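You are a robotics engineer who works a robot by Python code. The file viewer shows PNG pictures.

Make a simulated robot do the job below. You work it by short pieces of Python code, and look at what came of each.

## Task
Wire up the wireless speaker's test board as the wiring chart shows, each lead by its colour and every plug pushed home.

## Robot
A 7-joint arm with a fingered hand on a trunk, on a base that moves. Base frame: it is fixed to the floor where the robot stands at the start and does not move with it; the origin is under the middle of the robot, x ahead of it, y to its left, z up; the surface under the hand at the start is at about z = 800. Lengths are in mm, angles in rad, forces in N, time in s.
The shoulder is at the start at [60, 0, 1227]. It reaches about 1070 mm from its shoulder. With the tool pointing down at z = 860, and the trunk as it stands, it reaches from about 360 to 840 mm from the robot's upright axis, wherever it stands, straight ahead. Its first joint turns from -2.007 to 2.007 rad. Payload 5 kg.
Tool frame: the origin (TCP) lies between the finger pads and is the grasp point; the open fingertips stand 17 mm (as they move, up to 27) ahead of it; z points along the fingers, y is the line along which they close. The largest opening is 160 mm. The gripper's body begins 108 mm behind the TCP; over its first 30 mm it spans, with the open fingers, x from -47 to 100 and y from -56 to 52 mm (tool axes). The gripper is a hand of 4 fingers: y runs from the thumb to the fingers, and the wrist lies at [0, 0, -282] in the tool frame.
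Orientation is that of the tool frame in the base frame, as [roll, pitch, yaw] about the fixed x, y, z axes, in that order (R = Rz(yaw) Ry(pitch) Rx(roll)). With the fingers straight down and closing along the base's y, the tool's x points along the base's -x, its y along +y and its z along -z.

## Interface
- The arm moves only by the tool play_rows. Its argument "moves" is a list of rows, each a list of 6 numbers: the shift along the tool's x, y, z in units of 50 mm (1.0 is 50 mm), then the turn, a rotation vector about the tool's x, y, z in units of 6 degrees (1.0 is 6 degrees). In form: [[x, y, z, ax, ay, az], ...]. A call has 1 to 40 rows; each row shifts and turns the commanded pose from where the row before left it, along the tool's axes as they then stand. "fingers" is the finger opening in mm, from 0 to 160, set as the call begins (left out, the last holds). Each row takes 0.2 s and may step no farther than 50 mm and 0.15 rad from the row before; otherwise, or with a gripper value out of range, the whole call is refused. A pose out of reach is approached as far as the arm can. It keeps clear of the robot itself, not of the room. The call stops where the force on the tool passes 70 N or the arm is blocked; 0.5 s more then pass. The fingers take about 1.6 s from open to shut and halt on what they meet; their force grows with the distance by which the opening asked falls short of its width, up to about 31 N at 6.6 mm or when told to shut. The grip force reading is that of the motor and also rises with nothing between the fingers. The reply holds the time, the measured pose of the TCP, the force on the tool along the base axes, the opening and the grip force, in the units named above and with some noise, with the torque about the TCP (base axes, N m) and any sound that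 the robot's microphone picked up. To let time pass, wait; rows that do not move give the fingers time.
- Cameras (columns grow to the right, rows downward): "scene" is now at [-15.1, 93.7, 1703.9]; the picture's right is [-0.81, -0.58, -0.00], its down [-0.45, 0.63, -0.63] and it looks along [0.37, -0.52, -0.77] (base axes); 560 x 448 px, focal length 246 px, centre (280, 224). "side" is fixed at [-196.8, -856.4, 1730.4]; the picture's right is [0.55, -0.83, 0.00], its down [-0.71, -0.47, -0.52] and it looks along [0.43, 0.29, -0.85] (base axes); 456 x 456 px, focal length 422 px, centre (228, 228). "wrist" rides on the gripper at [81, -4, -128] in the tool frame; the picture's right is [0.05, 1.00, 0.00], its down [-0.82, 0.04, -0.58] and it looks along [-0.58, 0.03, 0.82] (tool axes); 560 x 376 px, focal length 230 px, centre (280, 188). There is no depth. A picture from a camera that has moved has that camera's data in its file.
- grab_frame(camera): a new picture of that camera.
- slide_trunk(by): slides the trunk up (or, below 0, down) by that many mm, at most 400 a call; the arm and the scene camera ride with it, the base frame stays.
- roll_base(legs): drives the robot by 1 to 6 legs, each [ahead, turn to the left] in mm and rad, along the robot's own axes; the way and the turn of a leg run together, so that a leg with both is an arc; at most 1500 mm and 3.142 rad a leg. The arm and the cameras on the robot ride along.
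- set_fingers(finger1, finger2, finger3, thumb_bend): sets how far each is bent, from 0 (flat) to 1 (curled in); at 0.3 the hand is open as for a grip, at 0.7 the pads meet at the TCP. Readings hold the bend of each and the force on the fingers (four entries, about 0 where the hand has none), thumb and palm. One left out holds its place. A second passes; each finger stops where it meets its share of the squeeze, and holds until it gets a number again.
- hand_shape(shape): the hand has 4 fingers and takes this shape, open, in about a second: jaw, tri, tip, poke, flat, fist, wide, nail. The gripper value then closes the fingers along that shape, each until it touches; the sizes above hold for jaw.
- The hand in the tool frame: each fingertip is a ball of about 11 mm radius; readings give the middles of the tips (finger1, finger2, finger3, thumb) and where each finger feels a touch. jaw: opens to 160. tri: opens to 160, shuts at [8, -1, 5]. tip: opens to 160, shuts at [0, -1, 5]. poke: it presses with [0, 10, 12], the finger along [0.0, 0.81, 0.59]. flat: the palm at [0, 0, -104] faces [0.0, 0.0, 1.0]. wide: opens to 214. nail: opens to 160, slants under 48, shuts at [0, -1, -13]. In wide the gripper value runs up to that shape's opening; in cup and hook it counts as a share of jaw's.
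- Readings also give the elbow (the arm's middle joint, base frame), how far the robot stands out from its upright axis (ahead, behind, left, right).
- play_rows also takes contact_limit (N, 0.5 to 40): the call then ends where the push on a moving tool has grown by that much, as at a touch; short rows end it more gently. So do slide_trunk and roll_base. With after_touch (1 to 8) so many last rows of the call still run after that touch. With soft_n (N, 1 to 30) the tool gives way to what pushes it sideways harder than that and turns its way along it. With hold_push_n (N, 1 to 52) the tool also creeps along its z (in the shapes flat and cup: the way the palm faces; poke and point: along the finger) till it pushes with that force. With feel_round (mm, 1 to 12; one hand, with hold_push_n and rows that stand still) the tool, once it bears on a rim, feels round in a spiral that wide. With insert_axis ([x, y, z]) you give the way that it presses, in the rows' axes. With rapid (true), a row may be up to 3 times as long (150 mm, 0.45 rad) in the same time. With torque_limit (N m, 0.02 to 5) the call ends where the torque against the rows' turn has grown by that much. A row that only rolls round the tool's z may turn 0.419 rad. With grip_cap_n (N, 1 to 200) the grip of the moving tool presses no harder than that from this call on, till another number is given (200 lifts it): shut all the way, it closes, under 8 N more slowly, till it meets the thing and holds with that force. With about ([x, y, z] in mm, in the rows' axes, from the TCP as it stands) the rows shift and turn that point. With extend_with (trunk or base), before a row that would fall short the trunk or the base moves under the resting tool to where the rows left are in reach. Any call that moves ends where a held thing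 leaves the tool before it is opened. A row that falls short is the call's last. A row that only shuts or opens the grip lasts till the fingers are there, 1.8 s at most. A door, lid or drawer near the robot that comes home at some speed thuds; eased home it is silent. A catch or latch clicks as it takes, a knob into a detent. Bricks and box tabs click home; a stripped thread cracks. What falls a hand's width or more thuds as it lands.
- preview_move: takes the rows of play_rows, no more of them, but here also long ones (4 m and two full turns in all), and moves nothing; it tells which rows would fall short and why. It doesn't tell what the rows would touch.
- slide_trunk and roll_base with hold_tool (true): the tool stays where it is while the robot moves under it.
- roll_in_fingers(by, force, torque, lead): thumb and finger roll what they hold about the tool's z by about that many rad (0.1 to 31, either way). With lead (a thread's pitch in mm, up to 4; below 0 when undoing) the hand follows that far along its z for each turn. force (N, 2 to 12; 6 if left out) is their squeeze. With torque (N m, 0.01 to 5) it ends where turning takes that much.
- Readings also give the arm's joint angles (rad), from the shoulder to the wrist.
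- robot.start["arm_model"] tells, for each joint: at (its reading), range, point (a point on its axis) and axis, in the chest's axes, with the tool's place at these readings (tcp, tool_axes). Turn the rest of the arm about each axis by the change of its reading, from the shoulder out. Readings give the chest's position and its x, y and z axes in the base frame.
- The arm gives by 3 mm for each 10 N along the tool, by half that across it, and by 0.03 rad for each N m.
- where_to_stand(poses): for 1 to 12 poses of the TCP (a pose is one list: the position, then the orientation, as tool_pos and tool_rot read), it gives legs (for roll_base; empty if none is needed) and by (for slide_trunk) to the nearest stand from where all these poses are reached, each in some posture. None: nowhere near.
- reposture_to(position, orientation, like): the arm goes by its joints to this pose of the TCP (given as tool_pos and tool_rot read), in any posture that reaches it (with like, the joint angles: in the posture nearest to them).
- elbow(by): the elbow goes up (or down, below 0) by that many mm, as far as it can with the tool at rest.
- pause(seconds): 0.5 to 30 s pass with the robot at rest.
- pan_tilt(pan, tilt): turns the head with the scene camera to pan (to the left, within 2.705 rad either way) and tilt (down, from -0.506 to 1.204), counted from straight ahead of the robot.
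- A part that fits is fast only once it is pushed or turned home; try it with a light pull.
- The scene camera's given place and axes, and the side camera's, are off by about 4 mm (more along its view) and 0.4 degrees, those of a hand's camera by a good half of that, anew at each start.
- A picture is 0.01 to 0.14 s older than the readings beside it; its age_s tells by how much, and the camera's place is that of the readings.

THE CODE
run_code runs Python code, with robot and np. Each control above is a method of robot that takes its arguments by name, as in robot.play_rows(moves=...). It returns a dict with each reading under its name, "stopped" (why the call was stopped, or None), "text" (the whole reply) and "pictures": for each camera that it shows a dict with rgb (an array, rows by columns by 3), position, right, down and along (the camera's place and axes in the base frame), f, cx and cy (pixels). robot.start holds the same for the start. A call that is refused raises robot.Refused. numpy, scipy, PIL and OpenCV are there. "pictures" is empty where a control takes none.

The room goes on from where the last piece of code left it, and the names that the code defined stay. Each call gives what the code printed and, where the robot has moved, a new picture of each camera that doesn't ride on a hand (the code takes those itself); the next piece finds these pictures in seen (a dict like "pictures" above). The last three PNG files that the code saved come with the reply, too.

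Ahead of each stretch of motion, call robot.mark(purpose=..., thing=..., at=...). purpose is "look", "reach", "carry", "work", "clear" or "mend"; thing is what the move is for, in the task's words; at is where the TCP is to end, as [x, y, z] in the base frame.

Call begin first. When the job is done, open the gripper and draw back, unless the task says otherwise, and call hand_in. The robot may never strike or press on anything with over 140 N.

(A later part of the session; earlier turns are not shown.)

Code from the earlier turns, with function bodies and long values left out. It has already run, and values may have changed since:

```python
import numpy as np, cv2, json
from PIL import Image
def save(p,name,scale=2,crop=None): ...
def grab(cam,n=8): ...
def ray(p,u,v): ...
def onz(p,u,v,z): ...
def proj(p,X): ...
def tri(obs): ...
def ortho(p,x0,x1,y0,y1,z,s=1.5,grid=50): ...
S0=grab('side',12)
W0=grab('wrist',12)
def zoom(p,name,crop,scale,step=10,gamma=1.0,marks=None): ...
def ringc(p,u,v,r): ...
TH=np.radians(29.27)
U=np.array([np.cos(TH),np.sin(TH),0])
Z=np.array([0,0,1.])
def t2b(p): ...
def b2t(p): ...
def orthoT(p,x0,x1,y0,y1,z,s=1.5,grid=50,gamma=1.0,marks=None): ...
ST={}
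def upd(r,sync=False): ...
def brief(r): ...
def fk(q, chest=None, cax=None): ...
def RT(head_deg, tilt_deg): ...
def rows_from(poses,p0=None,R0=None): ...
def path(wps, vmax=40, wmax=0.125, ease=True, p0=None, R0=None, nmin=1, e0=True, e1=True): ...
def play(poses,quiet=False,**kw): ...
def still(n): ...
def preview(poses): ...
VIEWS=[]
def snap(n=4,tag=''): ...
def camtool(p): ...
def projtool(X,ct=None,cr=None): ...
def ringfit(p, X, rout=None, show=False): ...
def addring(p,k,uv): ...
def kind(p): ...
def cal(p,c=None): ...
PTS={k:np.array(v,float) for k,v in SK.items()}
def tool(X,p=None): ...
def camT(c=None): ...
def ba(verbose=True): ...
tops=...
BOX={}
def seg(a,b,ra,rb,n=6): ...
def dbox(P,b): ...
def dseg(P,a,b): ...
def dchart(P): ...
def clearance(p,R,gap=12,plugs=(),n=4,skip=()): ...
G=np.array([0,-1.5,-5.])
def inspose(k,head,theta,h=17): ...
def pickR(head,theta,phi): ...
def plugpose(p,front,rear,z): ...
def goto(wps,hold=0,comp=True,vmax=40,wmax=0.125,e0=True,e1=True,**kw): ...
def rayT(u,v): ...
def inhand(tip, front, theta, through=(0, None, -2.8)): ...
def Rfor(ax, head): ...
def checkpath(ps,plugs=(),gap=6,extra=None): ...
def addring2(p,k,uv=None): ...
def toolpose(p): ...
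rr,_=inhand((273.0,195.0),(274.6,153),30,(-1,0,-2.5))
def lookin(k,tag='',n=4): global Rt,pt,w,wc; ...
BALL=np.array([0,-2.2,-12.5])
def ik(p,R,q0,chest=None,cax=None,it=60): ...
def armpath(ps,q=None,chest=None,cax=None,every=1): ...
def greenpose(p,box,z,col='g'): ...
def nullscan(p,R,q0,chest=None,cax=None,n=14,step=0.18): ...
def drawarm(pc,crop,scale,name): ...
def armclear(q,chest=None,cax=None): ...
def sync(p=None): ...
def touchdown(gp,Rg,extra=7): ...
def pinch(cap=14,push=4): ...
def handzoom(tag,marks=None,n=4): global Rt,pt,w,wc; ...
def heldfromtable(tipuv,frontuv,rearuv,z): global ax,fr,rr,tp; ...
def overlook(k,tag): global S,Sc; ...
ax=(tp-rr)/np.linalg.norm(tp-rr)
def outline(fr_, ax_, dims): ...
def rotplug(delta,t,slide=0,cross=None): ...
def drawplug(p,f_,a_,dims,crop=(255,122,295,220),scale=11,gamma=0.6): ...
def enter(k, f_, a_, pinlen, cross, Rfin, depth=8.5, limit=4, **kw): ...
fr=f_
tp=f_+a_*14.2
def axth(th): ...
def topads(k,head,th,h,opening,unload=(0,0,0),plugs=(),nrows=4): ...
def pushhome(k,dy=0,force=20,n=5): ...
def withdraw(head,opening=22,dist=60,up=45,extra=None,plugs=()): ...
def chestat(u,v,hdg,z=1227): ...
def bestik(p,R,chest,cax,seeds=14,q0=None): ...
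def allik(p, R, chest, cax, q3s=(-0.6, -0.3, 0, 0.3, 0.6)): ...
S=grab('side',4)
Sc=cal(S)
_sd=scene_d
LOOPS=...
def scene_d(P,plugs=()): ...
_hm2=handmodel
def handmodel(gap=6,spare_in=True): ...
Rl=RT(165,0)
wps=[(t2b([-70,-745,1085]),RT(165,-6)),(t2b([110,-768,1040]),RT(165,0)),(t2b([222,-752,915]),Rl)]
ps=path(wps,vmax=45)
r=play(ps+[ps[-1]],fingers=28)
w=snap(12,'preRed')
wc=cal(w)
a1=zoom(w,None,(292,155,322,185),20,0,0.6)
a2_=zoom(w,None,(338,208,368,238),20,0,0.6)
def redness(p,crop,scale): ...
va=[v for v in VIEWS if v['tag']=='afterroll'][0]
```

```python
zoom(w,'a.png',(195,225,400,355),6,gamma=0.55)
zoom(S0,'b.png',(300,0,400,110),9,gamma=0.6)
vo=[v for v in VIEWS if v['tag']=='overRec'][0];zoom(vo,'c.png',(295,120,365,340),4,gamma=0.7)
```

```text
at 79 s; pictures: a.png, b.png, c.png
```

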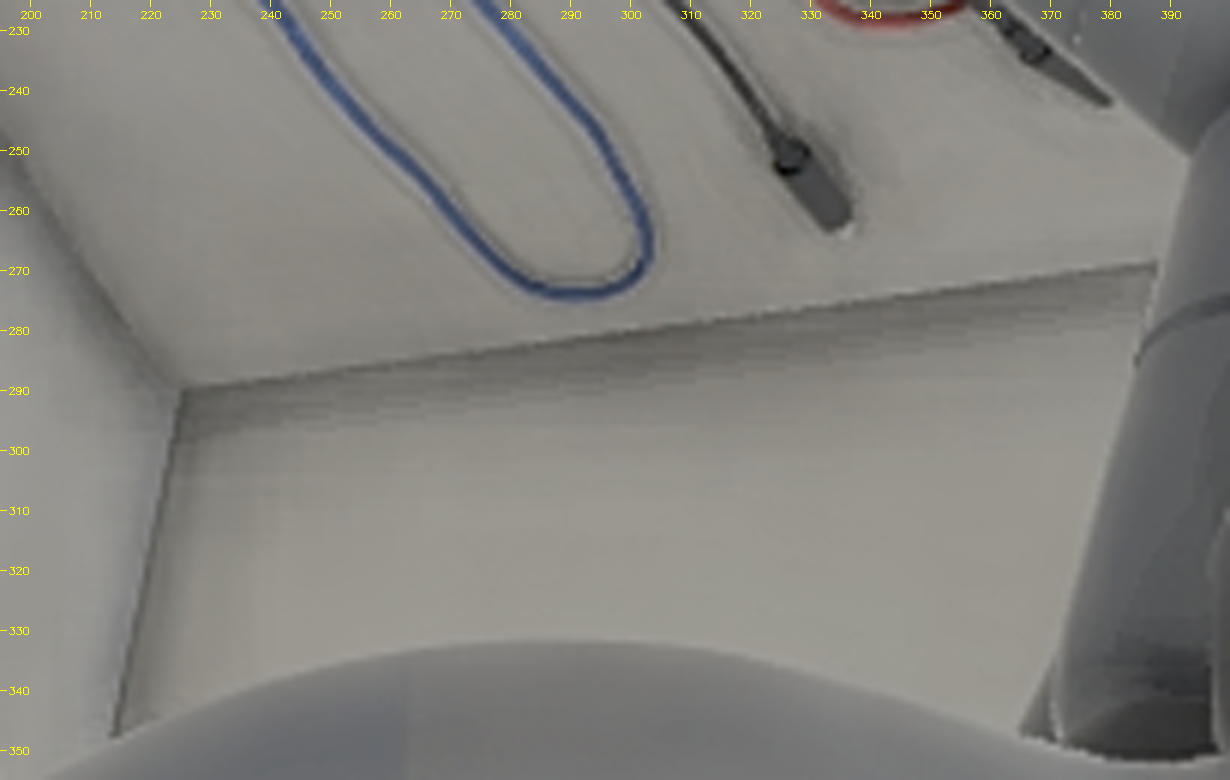

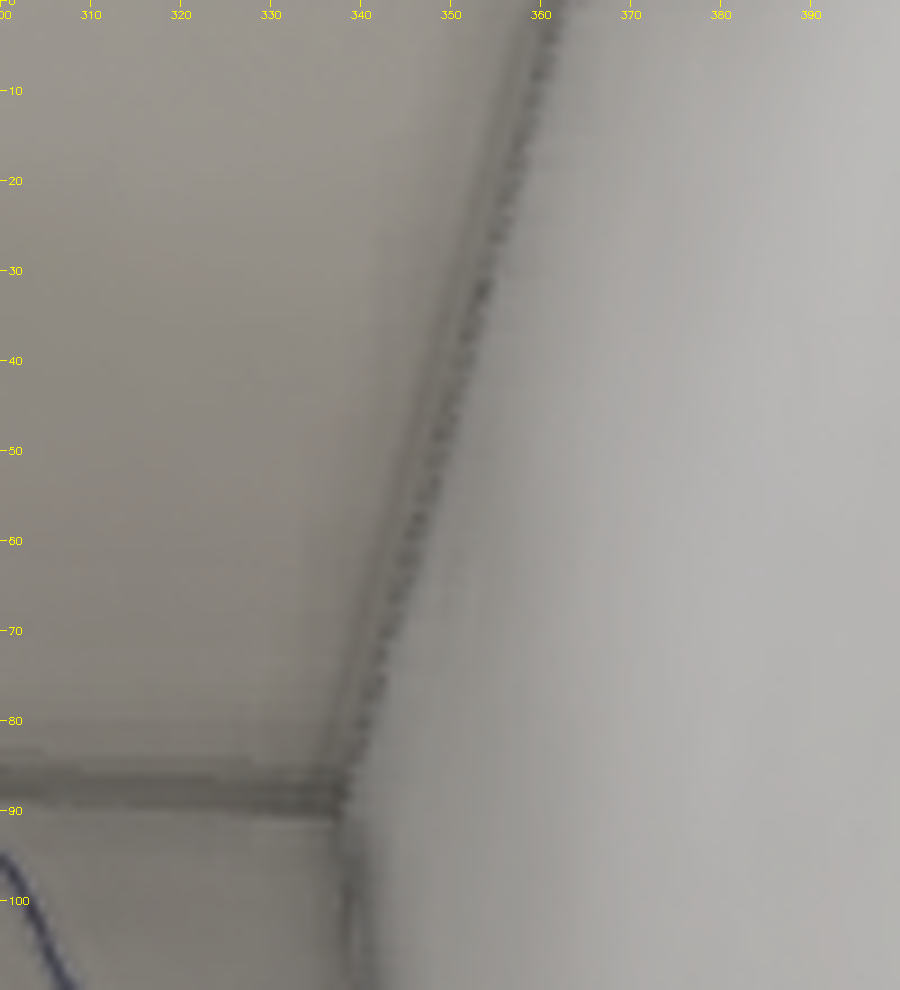

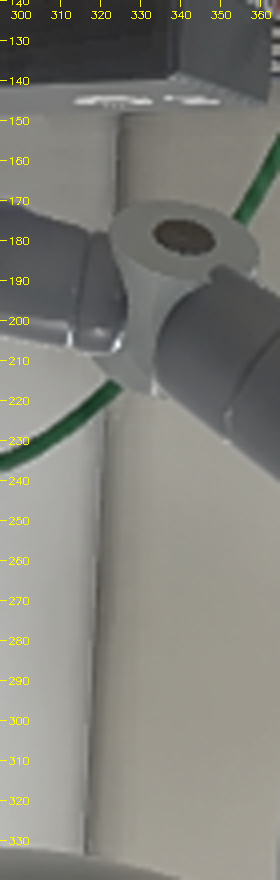

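```python
A_=[];b_=[]
for p,uvs in ((cal(S0),[(361,2),(340,80)]),(wc,[(225,291),(214.3,347)]),(cal(vo),[(324,152),(316.7,332)]),(cal(va),[(241.3,264),(233,330)])):
    for uv in uvs:
        o,d_=ray(p,*uv);o=b2t(o);d_=b2t(d_);n=np.array([-d_[1],d_[0]]);n/=np.linalg.norm(n);A_.append(n);b_.append(n@o[:2])
x,res_,_,_=np.linalg.lstsq(np.array(A_),np.array(b_),rcond=None);print('wall corner',x.round(1),(np.array(A_)@x-b_).round(1))
print('table corner',b2t(onz(wc,225,290,800)).round(1),b2t(onz(wc,387,268.7,800)).round(1))
S0c=cal(S0)
for k,cs in tops.items():
    P=np.array([b2t(onz(S0c,*c,PTS[k][2])) for c in cs]);print(k,P[:,:2].round(0).tolist())
print('blk rear',b2t(onz(wc,327,251.2,805.5)).round(1),'front',b2t(onz(wc,334.3,260.7,805.5)).round(1))
```

```text
wall corner [ 531.1 -924.9] [-1.1  0.3 -0.8 -1.8  3.6 -0.5 -0.8  1.1]
table corner [ 512.1 -915.1  800. ] [ 510.8 -625.1  800. ]
bat [[60.0, -690.0], [63.0, -818.0], [-2.0, -818.0], [-3.0, -691.0]]
rec [[-14.0, -690.0], [-13.0, -780.0], [-67.0, -779.0], [-69.0, -691.0]]
inp [[-85.0, -690.0], [-84.0, -788.0], [-238.0, -789.0], [-238.0, -691.0]]
woo [[-257.0, -690.0], [-255.0, -839.0], [-364.0, -839.0], [-367.0, -690.0]]
twe [[-379.0, -690.0], [-378.0, -810.0], [-440.0, -810.0], [-442.0, -690.0]]
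blk rear [ 437.  -720.9  805.5] front [ 462.7 -711.6  805.5]
at 79 s; pictures: none, as the robot has not moved
```

```python
_sd2=scene_d
def scene_d(P,plugs=()):
    D=_sd2(P,plugs);D['wallL']=527-P[:,0];D['wallB']=P[:,1]+922;return D
BOX['bat'][:4]=[-3,62,-818,-690];BOX['rec'][:4]=[-68,-13,-780,-690];BOX['woo'][:4]=[-366,-255,-839,-690]
SPARE={'mode':'all'}
def sparegeo(ty,tz):
    f=(124-ty)/24.
    hub=(107-17*f,-35+13*f);mid=(81-11*f,-66+6*f)
    return np.concatenate([np.r_[seg((x,ty,tz),(x,*hub),11,11,5),seg((x,*hub),(x,*mid),11,12,7),seg((x,*mid),(x,38,-115),13,15)] for x in (-30,30)])
_hm3=handmodel
def handmodel(gap=6,spare_in=True):
    parts=_hm3(gap,False);m=SPARE['mode']
    parts['spare']={'out':sparegeo(124,-14),'light':sparegeo(106,-1.5),'full':sparegeo(95,4),'all':np.r_[sparegeo(124,-14),sparegeo(106,-1.5)]}[m]
    return parts
q0=np.array([-0.1,1.2,0.2,1.3,0.2,0.7,0.5])
SPARE['mode']='light'
for th in (28,33,38):
    for head in (315,320,325,330,335):
        p,R=inspose('bat',head,th,17+4);q,e=ik(p,R,q0)
        print('nail',th,head,clearance(p,R,6,['rec','inp'],3,skip=[('tips','m_bat')]),armclear(q)[0][0],q[4:].round(2))
SPARE['mode']='full'
for th in (40,50,58):
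    for head in (295,305,315,325):
        R=Rfor(axth(th),head);p=t2b(PTS['bat']+[0,0,20])-R@BALL;q,e=ik(p,R,q0)
        print('pad',th,head,clearance(p,R,6,['rec','inp'],3,skip=[('tips','m_bat')]),armclear(q)[0][0],q[4:].round(2))
SPARE['mode']='all'
for th,ph in ((30,6),(34,7)):
  for h_ in (10,15,19):
    R=pickR(h_,th,ph);p=t2b([447,-717.5,807])-R@G;q,e=ik(p,R,[-0.3,1.2,0,1.3,0.7,0.8,-0.8]);print('pick',th,h_,clearance(p,R,20,[],2,skip=['table']),armclear(q)[0][0],q.round(2))
```

```text
nail 28 315 [(-20.0, 'body', 'wallB'), (-3.0, 'spare', 'm_bat'), (11.0, 'spare', 'm_rec')] (-13, 'wallB') [-1.18  2.56 -0.14]
nail 28 320 [(-6.0, 'spare', 'm_bat'), (-4.0, 'body', 'wallB'), (12.0, 'hubs', 'm_bat')] (-12, 'wallB') [-1.09  2.53 -0.19]
nail 28 325 [(-9.0, 'spare', 'm_bat'), (12.0, 'body', 'wallB'), (12.0, 'hubs', 'm_bat')] (4, 'wallB') [-0.97  2.25 -0.01]
nail 28 330 [(-12.0, 'spare', 'm_bat'), (12.0, 'hubs', 'm_bat'), (17.0, 'f2', 'm_bat')] (22, 'wallB') [-0.92  2.07  0.09]
nail 28 335 [(-12.0, 'spare', 'm_bat'), (11.0, 'hubs', 'm_bat'), (17.0, 'f2', 'm_bat')] (41, 'wallB') [-0.89  1.91  0.16]
nail 33 315 [(-11.0, 'body', 'wallB'), (-0.0, 'spare', 'm_bat'), (13.0, 'spare', 'm_rec')] (-19, 'wallB') [-0.98  2.43 -0.06]
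nail 33 320 [(-4.0, 'spare', 'm_bat'), (3.0, 'body', 'wallB'), (14.0, 'hubs', 'm_bat')] (-4, 'wallB') [-0.9   2.22  0.06]
nail 33 325 [(-7.0, 'spare', 'm_bat'), (13.0, 'hubs', 'm_bat'), (18.0, 'f2', 'm_bat')] (11, 'wallB') [-0.86  2.06  0.13]
nail 33 330 [(-11.0, 'spare', 'm_bat'), (13.0, 'hubs', 'm_bat'), (18.0, 'f2', 'm_bat')] (28, 'wallB') [-0.83  1.92  0.18]
nail 33 335 [(-11.0, 'spare', 'm_bat'), (13.0, 'hubs', 'm_bat'), (18.0, 'f2', 'm_bat')] (46, 'wallB') [-0.82  1.79  0.23]
nail 38 315 [(-2.0, 'body', 'wallB'), (3.0, 'spare', 'm_bat'), (15.0, 'spare', 'm_rec')] (-9, 'wallB') [-0.82  2.15  0.15]
nail 38 320 [(-2.0, 'spare', 'm_bat'), (12.0, 'body', 'wallB'), (15.0, 'hubs', 'm_bat')] (5, 'wallB') [-0.79  2.02  0.19]
nail 38 325 [(-6.0, 'spare', 'm_bat'), (15.0, 'hubs', 'm_bat'), (19.0, 'f2', 'm_bat')] (20, 'wallB') [-0.77  1.9   0.22]
nail 38 330 [(-10.0, 'spare', 'm_bat'), (15.0, 'hubs', 'm_bat'), (19.0, 'f2', 'm_bat')] (35, 'wallB') [-0.76  1.78  0.25]
nail 38 335 [(-9.0, 'spare', 'm_bat'), (15.0, 'hubs', 'm_bat'), (19.0, 'f2', 'm_bat')] (52, 'wallB') [-0.75  1.67  0.28]
pad 40 295 [(-34.0, 'body', 'wallB'), (-7.0, 'spare', 'm_rec'), (10.0, 'hubs', 'm_bat')] (-42, 'wallB') [-1.09  2.86 -0.18]
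pad 40 305 [(-17.0, 'body', 'wallB'), (-7.0, 'spare', 'm_rec'), (5.0, 'spare', 'm_bat')] (-24, 'wallB') [-0.81  2.29  0.16]
pad 40 315 [(-3.0, 'spare', 'm_bat'), (-1.0, 'spare', 'm_rec'), (6.0, 'body', 'wallB')] (-2, 'wallB') [-0.75  2.04  0.22]
pad 40 325 [(-10.0, 'spare', 'm_bat'), (9.0, 'hubs', 'm_bat'), (9.0, 'spare', 'm_rec')] (26, 'wallB') [-0.73  1.81  0.27]
pad 50 295 [(-5.0, 'spare', 'm_rec'), (-4.0, 'body', 'wallB'), (12.0, 'hubs', 'm_bat')] (-12, 'wallB') [-0.56  1.99  0.45]
pad 50 305 [(-5.0, 'spare', 'm_rec'), (10.0, 'spare', 'm_bat'), (11.0, 'body', 'wallB')] (3, 'wallB') [-0.57  1.85  0.42]
pad 50 315 [(0.0, 'spare', 'm_bat'), (4.0, 'spare', 'm_rec'), (12.0, 'hubs', 'm_bat')] (22, 'wallB') [-0.57  1.7   0.39]
pad 50 325 [(-10.0, 'spare', 'm_bat'), (12.0, 'hubs', 'm_bat'), (13.0, 'spare', 'm_rec')] (45, 'wallB') [-0.59  1.55  0.37]
pad 58 295 [(-3.0, 'spare', 'm_rec'), (10.0, 'spare', 'p_rec'), (12.0, 'spare', 'loop_green')] (16, 'wallB') [-0.4   1.68  0.59]
pad 58 305 [(-2.0, 'spare', 'm_rec'), (12.0, 'spare', 'm_bat'), (13.0, 'hubs', 'm_bat')] (28, 'wallB') [-0.43  1.59  0.52]
pad 58 315 [(2.0, 'spare', 'm_bat'), (7.0, 'spare', 'm_rec'), (13.0, 'hubs', 'm_bat')] (43, 'wallB') [-0.46  1.48  0.46]
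pad 58 325 [(-10.0, 'spare', 'm_bat'), (13.0, 'hubs', 'm_bat'), (15.0, 'f2', 'm_bat')] (62, 'wallB') [-0.48  1.35  0.41]
pick 30 10 [(23.0, 'spare', 'wallL'), (40.0, 'thumb', 'chart')] (52, 'chart') [-0.31  1.16  0.01  1.37  0.77  0.7  -0.78]
pick 30 15 [(15.0, 'spare', 'wallL'), (41.0, 'thumb', 'chart')] (59, 'chart') [-0.31  1.18  0.    1.32  0.69  0.78 -0.82]
pick 30 19 [(8.0, 'spare', 'wallL'), (43.0, 'thumb', 'chart')] (64, 'chart') [-0.31  1.2  -0.    1.28  0.63  0.84 -0.86]
pick 34 10 [(24.0, 'spare', 'wallL'), (38.0, 'thumb', 'chart')] (49, 'chart') [-0.23  1.18  0.08  1.39  0.82  0.69 -0.89]
pick 34 15 [(16.0, 'spare', 'wallL'), (39.0, 'thumb', 'chart')] (57, 'chart') [-0.24  1.2   0.06  1.33  0.73  0.78 -0.92]
pick 34 19 [(9.0, 'spare', 'wallL'), (41.0, 'thumb', 'chart')] (63, 'chart') [-0.24  1.22  0.05  1.28  0.66  0.85 -0.94]
at 79 s; pictures: none, as the robot has not moved
```

```python
SPARE['mode']='out'
for th in (24,28,33):
    for head in (322,326,330,335,340):
        p,R=inspose('bat',head,th,17+4);q,e=ik(p,R,q0)
        print('nail',th,head,clearance(p,R,6,['rec','inp'],2,skip=[('tips','m_bat'),('hubs','m_bat')]),armclear(q)[0][0],q[4:].round(2))
SPARE['mode']='light'
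for th in (28,33):
    for head in (10,15,20,25):
        p,R=inspose('bat',head,th,17+4);q,e=ik(p,R,q0)
        print('nail',th,head,clearance(p,R,6,['rec','inp'],2,skip=[('tips','m_bat'),('hubs','m_bat')]),armclear(q)[0][0],q.round(2))
SPARE['mode']='all'
```

```text
nail 24 322 [(-3.0, 'body', 'wallB'), (-1.0, 'spare', 'm_bat')] (-31, 'chart') [-1.4   2.86 -0.58]
nail 24 326 [(1.0, 'spare', 'm_bat'), (11.0, 'body', 'wallB')] (3, 'wallB') [-1.08  2.4  -0.14]
nail 24 330 [(2.0, 'spare', 'm_bat'), (16.0, 'f2', 'm_bat')] (18, 'wallB') [-1.    2.21 -0.01]
nail 24 335 [(2.0, 'spare', 'm_bat'), (16.0, 'f2', 'm_bat')] (37, 'chart') [-0.96  2.03  0.09]
nail 24 340 [(2.0, 'spare', 'm_bat'), (16.0, 'f2', 'm_bat')] (37, 'chart') [-0.92  1.87  0.17]
nail 28 322 [(1.0, 'spare', 'm_bat'), (2.0, 'body', 'wallB')] (-6, 'wallB') [-1.03  2.39 -0.1 ]
nail 28 326 [(2.0, 'spare', 'm_bat'), (16.0, 'body', 'wallB')] (8, 'wallB') [-0.96  2.21  0.01]
nail 28 330 [(4.0, 'spare', 'm_bat'), (17.0, 'f2', 'm_bat')] (22, 'wallB') [-0.92  2.07  0.09]
nail 28 335 [(5.0, 'spare', 'm_bat'), (17.0, 'f2', 'm_bat')] (41, 'wallB') [-0.89  1.91  0.16]
nail 28 340 [(5.0, 'spare', 'm_bat'), (17.0, 'f2', 'm_bat')] (51, 'chart') [-0.87  1.78  0.22]
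nail 33 322 [(4.0, 'spare', 'm_bat'), (10.0, 'body', 'wallB')] (2, 'wallB') [-0.89  2.15  0.09]
nail 33 326 [(4.0, 'spare', 'm_bat'), (18.0, 'f2', 'm_bat')] (15, 'wallB') [-0.86  2.03  0.14]
nail 33 330 [(6.0, 'spare', 'm_bat'), (18.0, 'f2', 'm_bat')] (28, 'wallB') [-0.83  1.92  0.18]
nail 33 335 [(8.0, 'spare', 'm_bat'), (18.0, 'f2', 'm_bat')] (46, 'wallB') [-0.82  1.79  0.23]
nail 33 340 [(8.0, 'spare', 'm_bat'), (18.0, 'f2', 'm_bat')] (65, 'wallB') [-0.81  1.67  0.27]
nail 28 10 [(-9.0, 'spare', 'm_bat'), (17.0, 'f2', 'm_bat')] (-8, 'chart') [-0.7   1.27 -0.57  1.55 -0.89  1.06  0.53]
nail 28 15 [(-4.0, 'spare', 'm_bat'), (17.0, 'f2', 'm_bat')] (-23, 'chart') [-0.75  1.26 -0.6   1.62 -0.91  0.94  0.59]
nail 28 20 [(5.0, 'spare', 'm_bat'), (16.0, 'body', 'chart')] (-36, 'chart') [-0.8   1.26 -0.64  1.7  -0.93  0.82  0.66]
nail 28 25 [(-1.0, 'body', 'chart'), (13.0, 'spare', 'm_bat')] (-48, 'chart') [-0.86  1.27 -0.69  1.77 -0.95  0.69  0.75]
nail 33 10 [(-9.0, 'spare', 'm_bat'), (18.0, 'f2', 'm_bat')] (7, 'chart') [-0.67  1.21 -0.55  1.58 -0.85  0.98  0.52]
nail 33 15 [(-2.0, 'spare', 'm_bat'), (18.0, 'f2', 'm_bat')] (-7, 'chart') [-0.72  1.2  -0.58  1.66 -0.87  0.87  0.57]
nail 33 20 [(7.0, 'spare', 'm_bat'), (10.0, 'body', 'chart')] (-23, 'chart') [-0.77  1.19 -0.62  1.73 -0.9   0.75  0.63]
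nail 33 25 [(-7.0, 'body', 'chart'), (15.0, 'spare', 'm_bat')] (-36, 'chart') [-0.82  1.2  -0.67  1.8  -0.93  0.63  0.7 ]
at 79 s; pictures: none, as the robot has not moved
```

```python
gp=t2b([447,-717.5,806]);Rg=pickR(17,31,6)
robot.mark(purpose='reach',thing='black lead, first plug',at=list(gp))
sync()
wps=[(t2b([262,-760,925]),RT(215,4)),(t2b([315,-755,925]),RT(275,12)),(t2b([385,-735,905]),pickR(335,24,3)),(gp-Rg@G+t2b([-10,-3,50]),Rg)]
ps=path(wps,vmax=40,wmax=0.143);checkpath(ps,['rec','inp'],22);armpath(ps,every=3);preview(ps)
```

```text
clear: [(90.0, 'spare', 'chart'), (88.0, 'thumb', 'wallB'), (87.0, 'thumb', 'wallB'), (84.0, 'spare', 'chart'), (83.0, 'spare', 'chart'), (86.0, 'spare', 'chart'), (91.0, 'thumb', 'wallB'), (88.0, 'cam', 'wallB'), (83.0, 'cam', 'wallB'), (81.0, 'cam', 'wallB'), (76.0, 'box', 'chart'), (70.0, 'box', 'chart'), (66.0, 'box', 'chart'), (63.0, 'box', 'chart'), (58.0, 'box', 'chart'), (54.0, 'box', 'chart'), (51.0, 'box', 'chart'), (50.0, 'box', 'chart'), (52.0, 'box', 'chart'), (56.0, 'box', 'chart'), (56.0, 'body', 'chart'), (56.0, 'body', 'chart'), (55.0, 'spare', 'wallB'), (56.0, 'spare', 'wallB'), (59.0, 'spare', 'wallB'), (57.0, 'thumb', 'chart'), (46.0, 'spare', 'wallL'), (30.0, 'spare', 'wallL'), (22.0, 'spare', 'wallL')]
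arm: [(110, 'wallB', np.float64(0.0)), (108, 'wallB', np.float64(0.0)), (112, 'wallB', np.float64(0.0)), (127, 'chart', np.float64(0.0)), (111, 'chart', np.float64(0.0)), (93, 'chart', np.float64(0.0)), (73, 'chart', np.float64(0.0)), (64, 'chart', np.float64(0.0)), (71, 'chart', np.float64(0.0)), (91, 'chart', np.float64(0.0))] 
 q end [ 0.12  1.22  0.65  1.36 -0.28  0.69 -0.21] elbow [  73. -516. 1331.] wrist [ 294. -740. 1092.]
every row is in reach
fingertips at the last pose, as now bent (base frame): [[835.0, -483.0, 892.0], [749.0, -436.0, 865.0], [802.0, -522.0, 860.0], [712.0, -401.0, 862.0]]
at 79 s; pictures: scene, side
```

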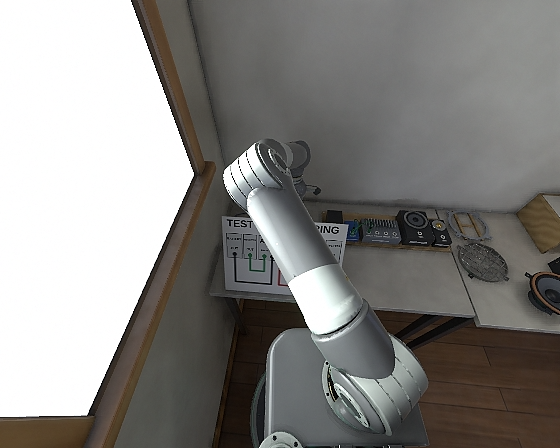

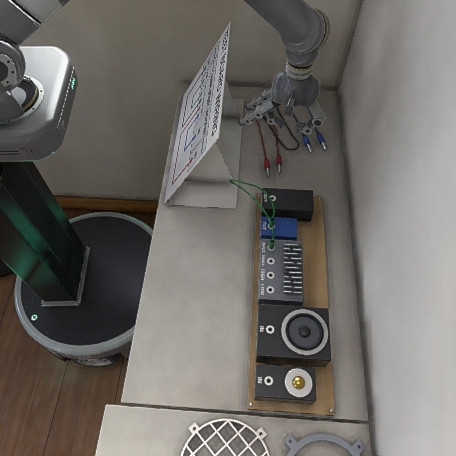

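```python
r=play(ps+[ps[-1]],fingers=21);print(armclear(r['joint angles']))
handzoom('preBlk',n=10);save(w,'w.png',2)
zoom(w,'a.png',(225,110,335,230),9,gamma=0.55,marks=proj(wc,t2b(np.array([[437,-720.9,805.5],[462.7,-711.6,805.5]]))));
```

```text
t 85.3 stop: None | tcp(T) [ 438.8 -721.1  851.5] F(T) [0.2 0.9 0.5] M(T) [-0.03  0.02 -0.03] gap 20.6 gf 0.0 ff [0.1, 0.0, 0.0, 0.0, 0.0, 0.0]
   cmd-meas [ 1.3 -0.5  0.4] [ 0.25 -0.02  0.09] q [0.11, 1.213, 0.632, 1.356, -0.248, 0.688, -0.232] elbow(T) [  75. -516. 1333.] chest [87.3, -44.7, 1227.9]
   tips [[30.3, 124.0, -14.5], [-0.6, 20.6, -11.7], [-29.5, 121.3, -11.6], [-0.2, -23.2, -14.2]]
   >> joints allow a turn about the tool's z of: [4.014, -3.142]
([(92, 'chart'), (122, 'wallB')], array([  76., -515., 1334.]), array([ 294., -740., 1093.]))
at 85 s; pictures: scene, side, w.png, a.png
```

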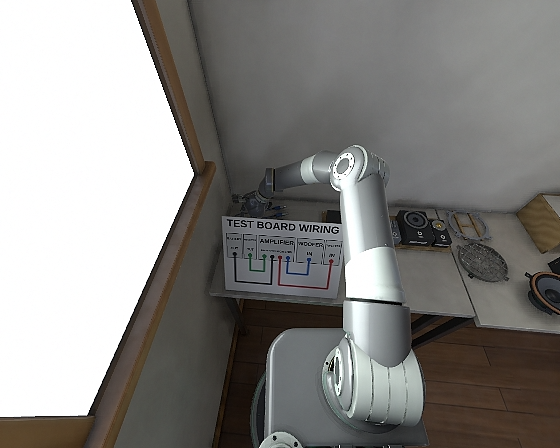

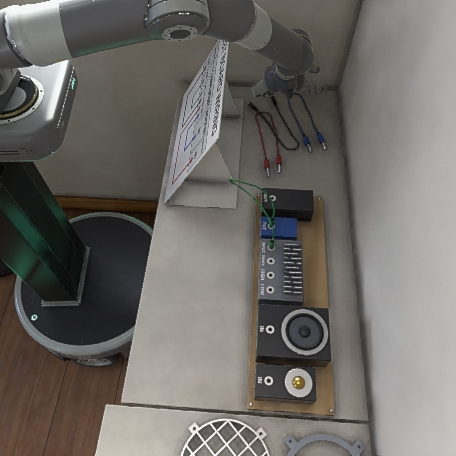

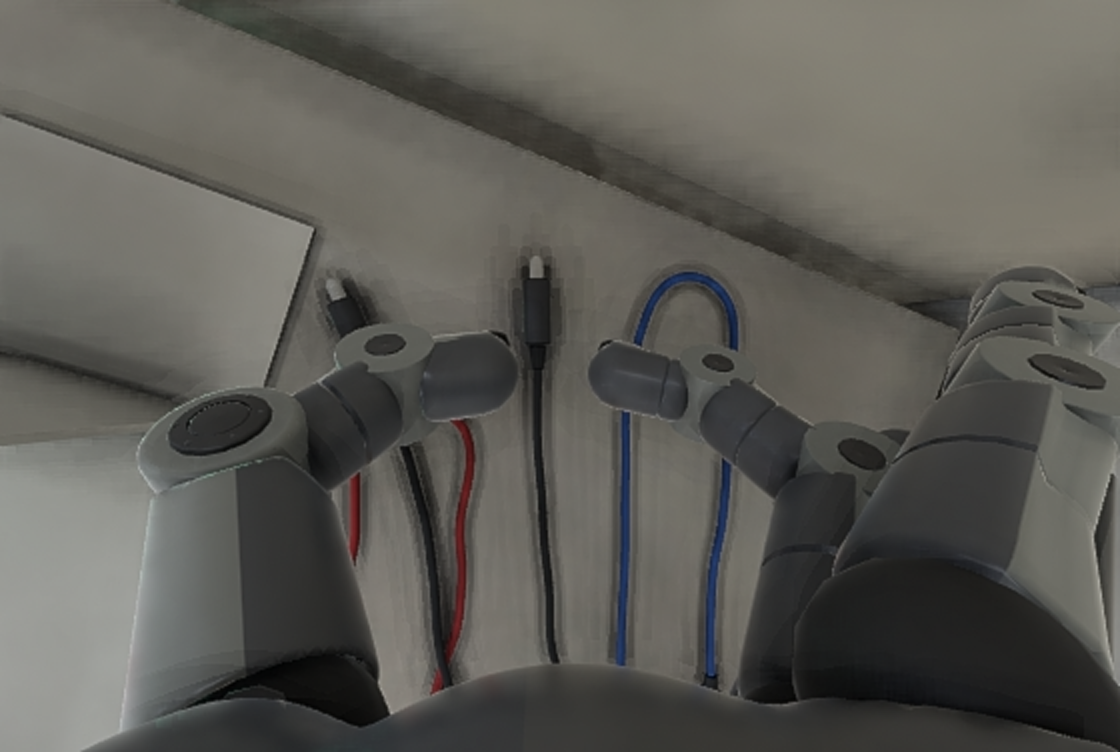

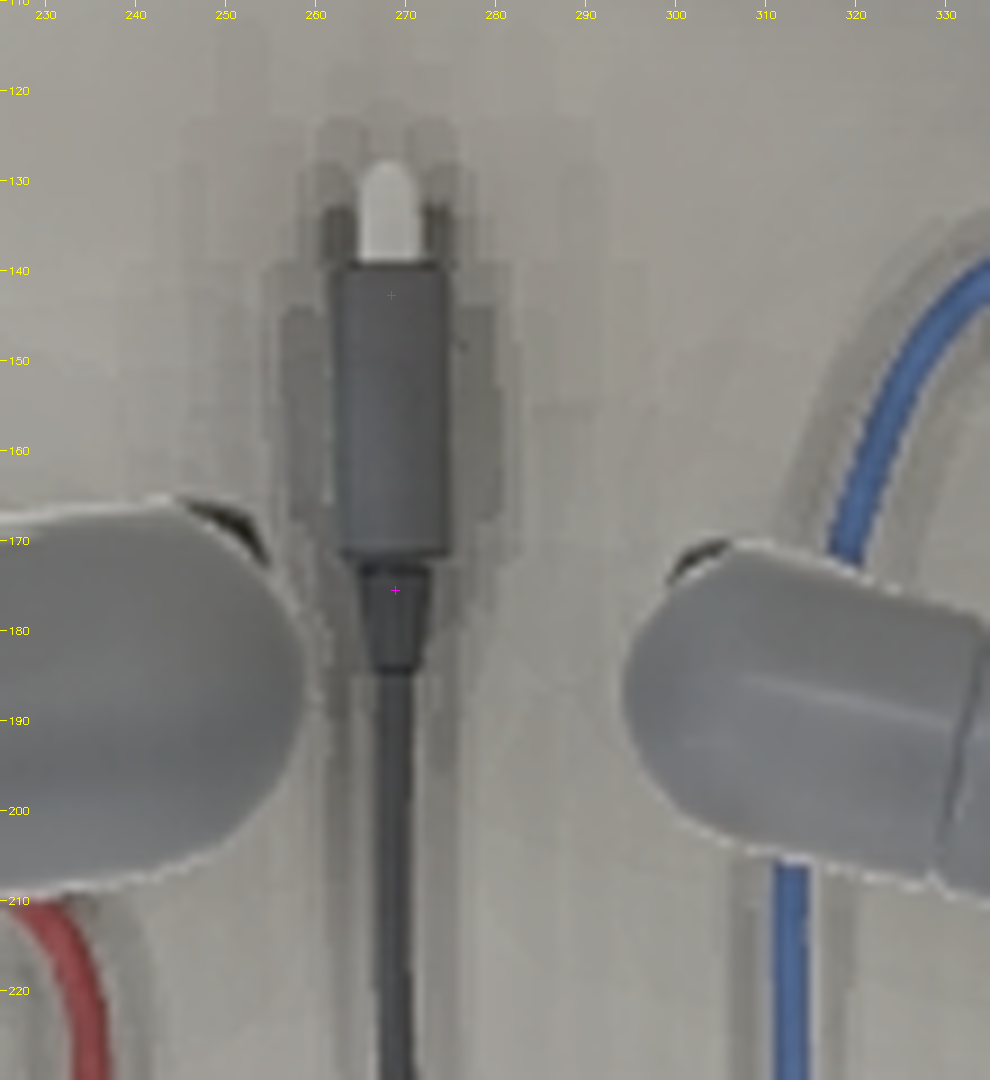

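```python
a,d,L,hd=plugpose(wc,(268.2,139.1),(268.9,171.8),805.2);print(b2t(a).round(1),L,hd)
gp=a-d*17.8;Rg=pickR(hd,31,6);sync(w)
print(clearance(gp-Rg@G,Rg,20,[],3,skip=['table']))
r=play(path([(gp-Rg@G+Z*12,Rg)],vmax=16,nmin=3),quiet=True)
sync();r=touchdown(gp,Rg)
if r['stopped'] and abs((ST['p']+ST['R']@G)[2]-807)<3:
    r=pinch(9,4)
handzoom('gripBlk',n=8);zoom(w,'a.png',(235,115,320,230),9,gamma=0.5);print(armclear(r['joint angles']))
```

```text
[ 465.6 -710.3  805.2] 27.23462653293498 20.428317203811346
[(4.0, 'spare', 'wallL'), (43.0, 'thumb', 'chart'), (56.0, 'hubs', 'wallL')]
t 88.3 stop: stopped in row 5: the force on the tool changed by as much as was asked; the commanded pose now lies on the row's line, as far along as the tool got | tcp(T) [ 454.7 -715.   803.7] F(T) [-0.  -0.7  1.3] M(T) [ 0.04 -0.01 -0.01] gap 20.6 gf 0.1 ff [0.0, 0.0, 0.0, 0.0, 1.4, 0.1]
   cmd-meas [0. 0. 0.] [-0.19  0.25 -0.09] q [0.066, 1.328, 0.627, 1.255, -0.272, 0.709, -0.3] elbow(T) [  90. -520. 1290.] chest [87.1, -44.9, 1227.9]
   tips [[30.3, 124.0, -14.5], [-0.6, 20.6, -11.7], [-29.5, 121.3, -11.6], [-0.2, -23.2, -14.2]]
   >> touch: [-, -, -, [-7.9, -24.3, -2.0]]
   >> joints allow a turn about the tool's z of: [4.189, -3.142]
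   >> stopped in row 5: the force on the tool changed by as much as was asked; the commanded pose now lies on the row's line, as far along as the tool got
grip point [ 451.6 -714.1  807.8]
t 90.3 stop: None | tcp(T) [ 455.1 -717.4  805. ] F(T) [-0.3 -2.4  4.7] M(T) [-0.46 -0.07 -0.02] gap 3.6 gf 9.2 ff [0.0, 7.7, 3.9, 0.0, 7.0, 0.0]
   cmd-meas [0. 0. 0.] [1.08 0.06 0.09] q [0.065, 1.319, 0.621, 1.271, -0.271, 0.677, -0.29] elbow(T) [  91. -523. 1293.] chest [87.0, -44.9, 1227.9]
   tips [[30.0, 103.2, 1.0], [0.0, 10.2, -12.7], [-29.5, 115.5, -6.9], [0.4, -16.1, -14.8]]
   >> mean force: [0.92, -1.78, 4.15]
   >> touch: [-, [0.0, 4.2, -3.1], [-35.1, 114.3, 1.3], [-0.6, -6.9, -3.5]]
   >> joints allow a turn about the tool's z of: [4.189, -3.142]
([(67, 'chart'), (121, 'wallB')], array([  93., -523., 1293.]), array([ 310., -741., 1045.]))
at 90 s; pictures: scene, side, a.png
```

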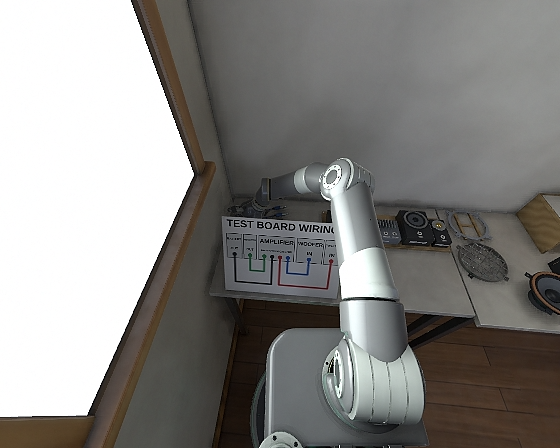

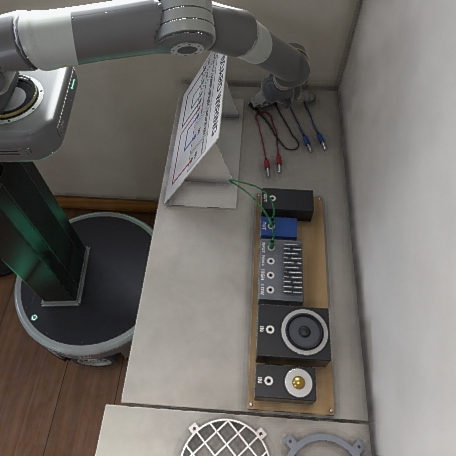

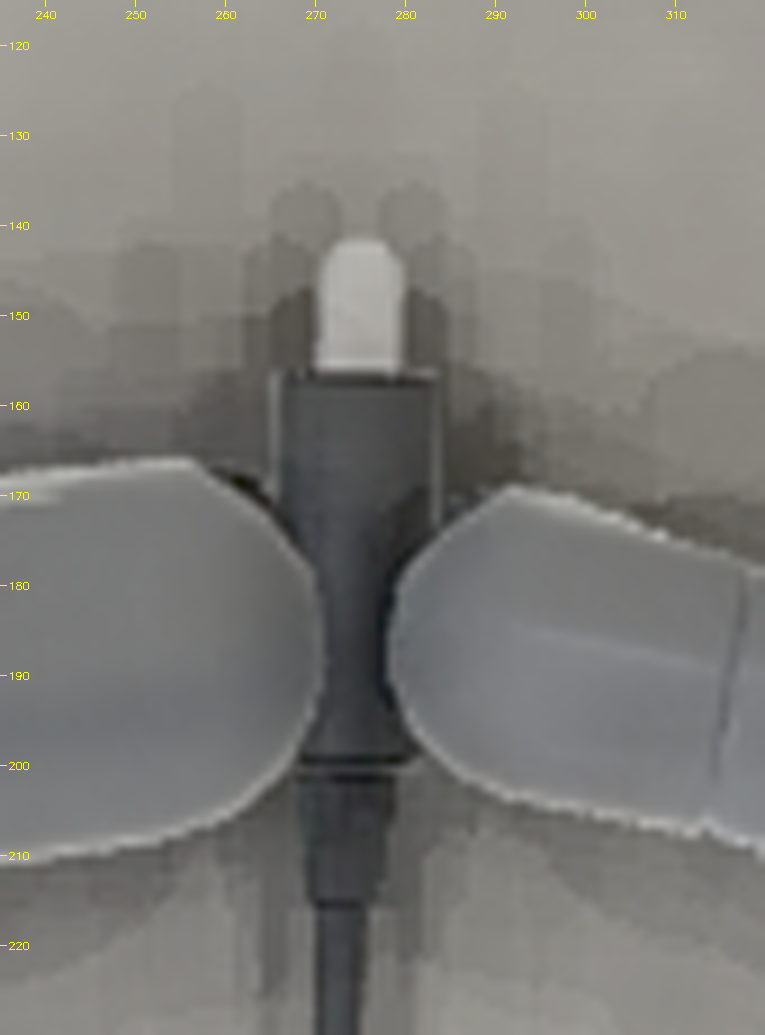

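```python
heldfromtable((275.2,141.3),(274.6,156.6),(273.4,200.0),805.2)
Ri=Rfor(ax,338);pin=t2b(PTS['bat']+[0,0,22])-Ri@tp
robot.mark(purpose='carry',thing='black lead, first plug, to BATTERY OUT',at=list(pin))
sync(w);p0=ST['pc'].copy();R0=ST['Rc'].copy()
lift=[(p0+Z*k-U*k*0.15,R0) for k in (4,11,20)]
wps=[(t2b([405,-735,875]),pickR(-3,31,4)),(t2b([270,-800,925]),pickR(-50,31,1)),(t2b([120,-860,950]),RT(-85,32)),(t2b([30,-870,960]),RT(-93,32))]
SPARE['mode']='light'
ps=lift+path(wps,vmax=42,wmax=0.14,p0=lift[-1][0],R0=R0,e0=False);checkpath(ps,['rec','inp'],extra=tp);armpath(ps,every=2);preview(ps)
```

```text
tip [20.7 -2.8  9.7] front [12.5 -2.8  4.9] rear [-11.3  -2.5  -9.1] pin 9.5 body 27.6 ax [ 0.861 -0.008  0.508] theta 30.6
clear: [(-5.0, 'spare', 'table'), (2.0, 'spare', 'table'), (7.0, 'spare', 'wallL'), (29.0, 'spare', 'table'), (45.0, 'spare', 'table'), (57.0, 'spare', 'table'), (60.0, 'spare', 'wallB'), (50.0, 'spare', 'wallB'), (41.0, 'spare', 'wallB'), (33.0, 'spare', 'wallB'), (28.0, 'spare', 'wallB'), (24.0, 'spare', 'wallB'), (22.0, 'spare', 'wallB'), (19.0, 'spare', 'wallB'), (17.0, 'spare', 'wallB'), (16.0, 'spare', 'wallB'), (18.0, 'spare', 'wallB'), (19.0, 'spare', 'wallB'), (21.0, 'spare', 'wallB'), (22.0, 'spare', 'wallB')]
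arm: [(68, 'chart', np.float64(0.0)), (77, 'chart', np.float64(0.0)), (78, 'chart', np.float64(0.0)), (72, 'chart', np.float64(0.0)), (74, 'chart', np.float64(0.0)), (79, 'chart', np.float64(0.0)), (85, 'chart', np.float64(0.0)), (99, 'chart', np.float64(0.0)), (117, 'chart', np.float64(0.0)), (125, 'wallB', np.float64(0.0))] 
 q end [ 0.01  0.78 -0.16  1.68  0.54  0.18  1.02] elbow [  78. -441. 1475.] wrist [  38. -721. 1199.]
every row is in reach
fingertips at the last pose, as now bent (base frame): [[373.0, -813.0, 971.0], [441.0, -743.0, 966.0], [337.0, -769.0, 947.0], [464.0, -730.0, 968.0]]
at 90 s; pictures: scene, side
```

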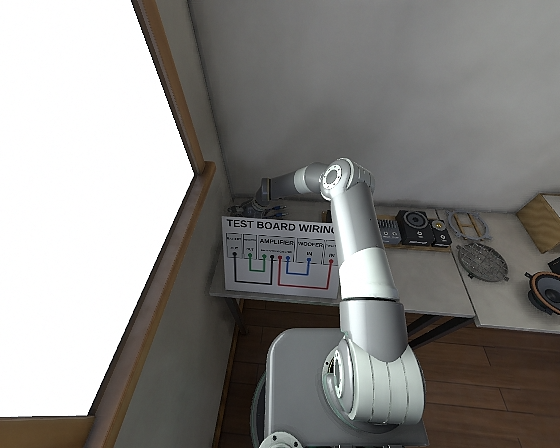

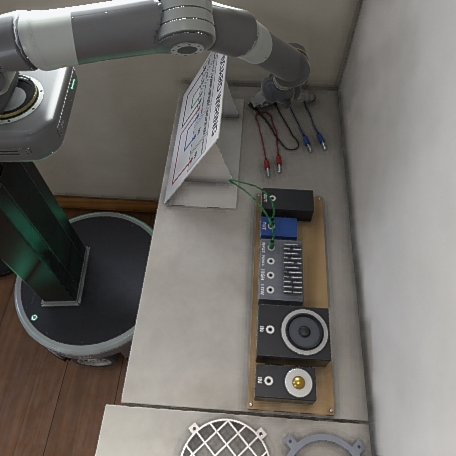

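```python
wps=[(t2b([405,-735,875]),pickR(-3,31,4)),(t2b([270,-798,925]),pickR(-50,30,1)),(t2b([120,-857,950]),RT(-85,29)),(t2b([30,-868,960]),RT(-93,28))]
ps=lift+path(wps,vmax=42,wmax=0.14,p0=lift[-1][0],R0=R0,e0=False)
r=play(ps)
handzoom('blkWay',n=6);zoom(w,'a.png',(235,115,320,230),8,gamma=0.5,marks=projtool(np.array([tp,fr,rr]),*camT()))
S=grab('side',8);Sc=cal(S);Image.fromarray(orthoT(Sc,60,540,-930,-600,804,2.6,gamma=0.6)).save('o1.png')
```

```text
t 94.8 stop: None | tcp(T) [  30.3 -869.6  956.4] F(T) [-0.3  0.3  0. ] M(T) [0.   0.01 0.  ] gap 2.5 gf 4.6 ff [0.1, 4.2, 0.1, 0.0, 4.1, 0.0]
   cmd-meas [-0.3  1.6  3.6] [-0.67  0.   -0.23] q [-0.061, 0.815, -0.26, 1.602, 0.466, 0.351, 1.054] elbow(T) [  96. -448. 1467.] chest [87.3, -44.9, 1227.9]
   tips [[30.1, 102.2, 1.2], [-0.4, 10.9, -11.2], [-29.4, 103.1, 1.3], [0.1, -16.7, -13.6]]
   >> touch: [-, [-1.0, 3.9, -1.6], -, [-2.1, -7.7, -2.1]]
   >> joints allow a turn about the tool's z of: [2.618, -5.236]
at 95 s; pictures: scene, side, a.png, o1.png
```

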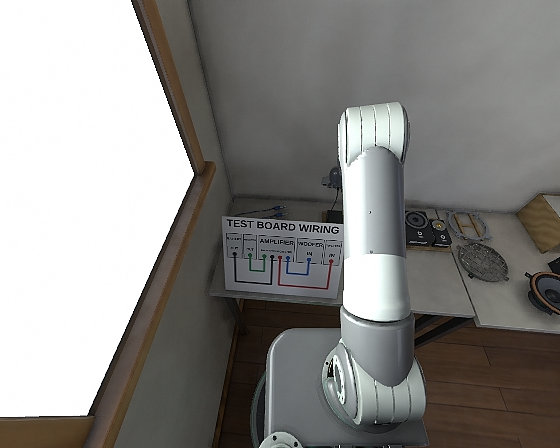

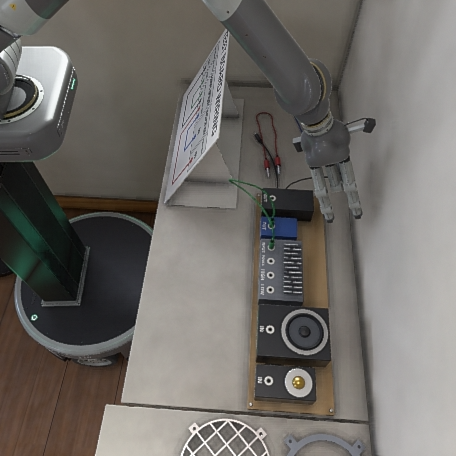

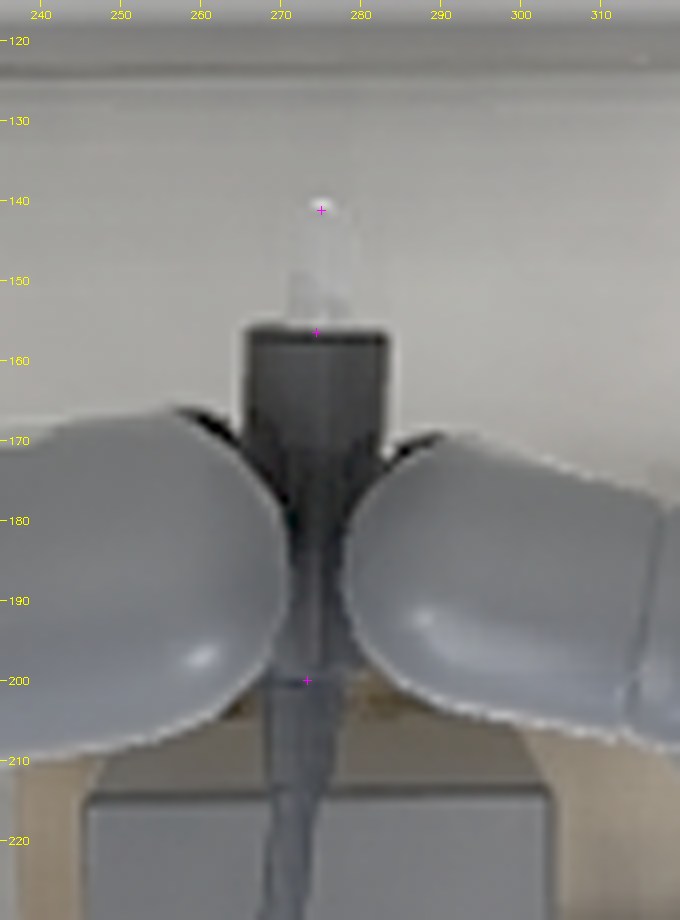

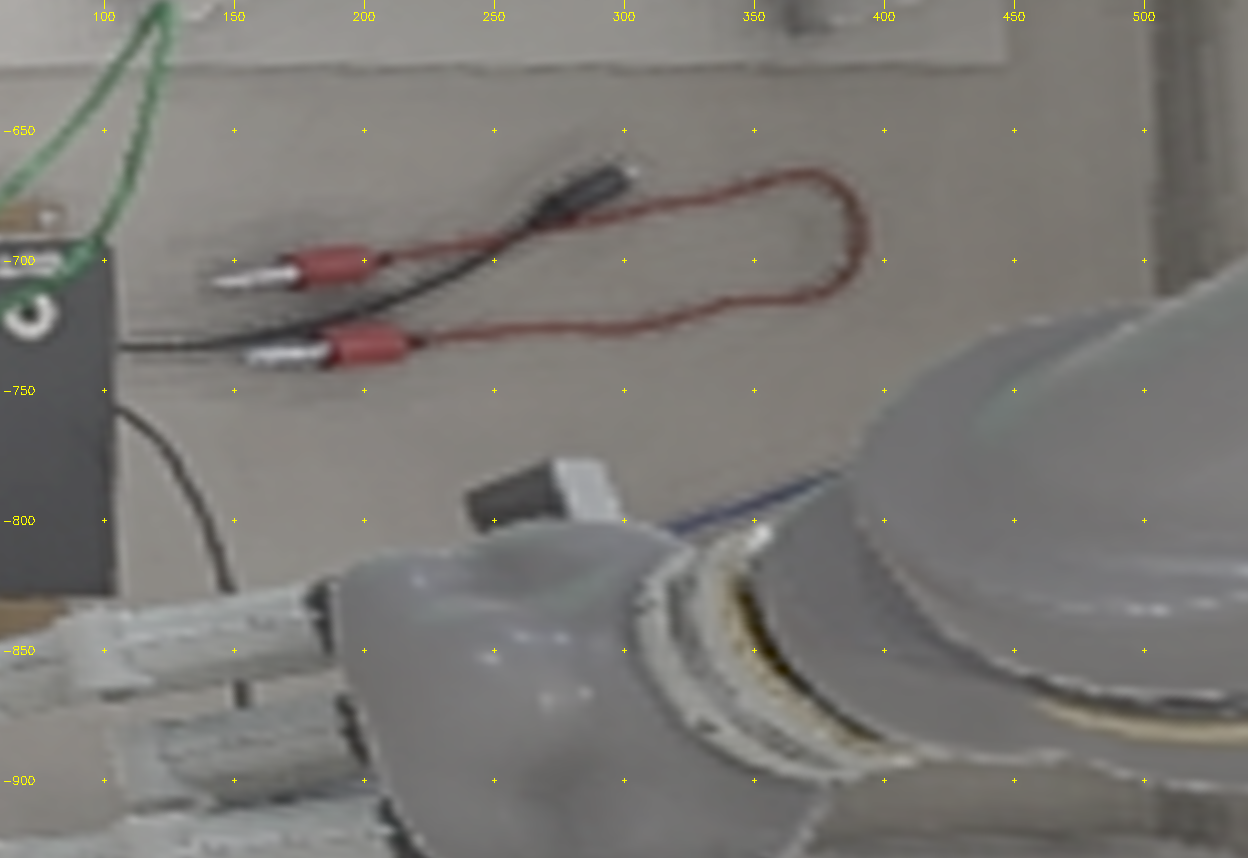

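```python
sync(w)
tp=tp+ax*0.4+[ -0.3,0,0.6];fr=fr+ax*0.3+[-0.3,0,0.6];rr=rr+ax*0.3+[-0.3,0,0.6]
pin=t2b(PTS['bat']+[0,0,24])-Ri@tp
wps=[(t2b([36,-800,962]),RT(-68,-2)),(t2b([38,-742,945]),RT(-35,-40)),(pin,Ri)]
ps=path(wps,vmax=30,wmax=0.14);checkpath(ps,['rec','inp'],extra=tp);armpath(ps,every=2);preview(ps)
```

```text
clear: [(20.0, 'cam', 'wallB'), (20.0, 'cam', 'wallB'), (20.0, 'cam', 'wallB'), (20.0, 'cam', 'wallB'), (21.0, 'cam', 'wallB'), (22.0, 'cam', 'wallB'), (25.0, 'cam', 'wallB'), (29.0, 'cam', 'wallB'), (22.0, 'body', 'wallB'), (18.0, 'body', 'wallB'), (18.0, 'body', 'wallB'), (23.0, 'body', 'wallB'), (32.0, 'body', 'wallB'), (33.0, 'spare', 'm_bat'), (19.0, 'spare', 'm_bat'), (12.0, 'spare', 'm_bat')]
arm: [(108, 'wallB', np.float64(0.0)), (97, 'wallB', np.float64(0.0)), (65, 'wallB', np.float64(0.0)), (35, 'wallB', np.float64(0.0)), (14, 'wallB', np.float64(0.0)), (10, 'wallB', np.float64(0.0)), (24, 'wallB', np.float64(0.0)), (47, 'wallB', np.float64(0.0))] 
 q end [-0.43  1.36 -0.49  1.04 -0.86  1.79  0.21] elbow [ 237. -484. 1276.] wrist [ 253. -809. 1051.]
every row is in reach
fingertips at the last pose, as now bent (base frame): [[403.0, -710.0, 883.0], [387.0, -620.0, 914.0], [373.0, -715.0, 934.0], [385.0, -593.0, 915.0]]
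at 95 s; pictures: scene, side
```

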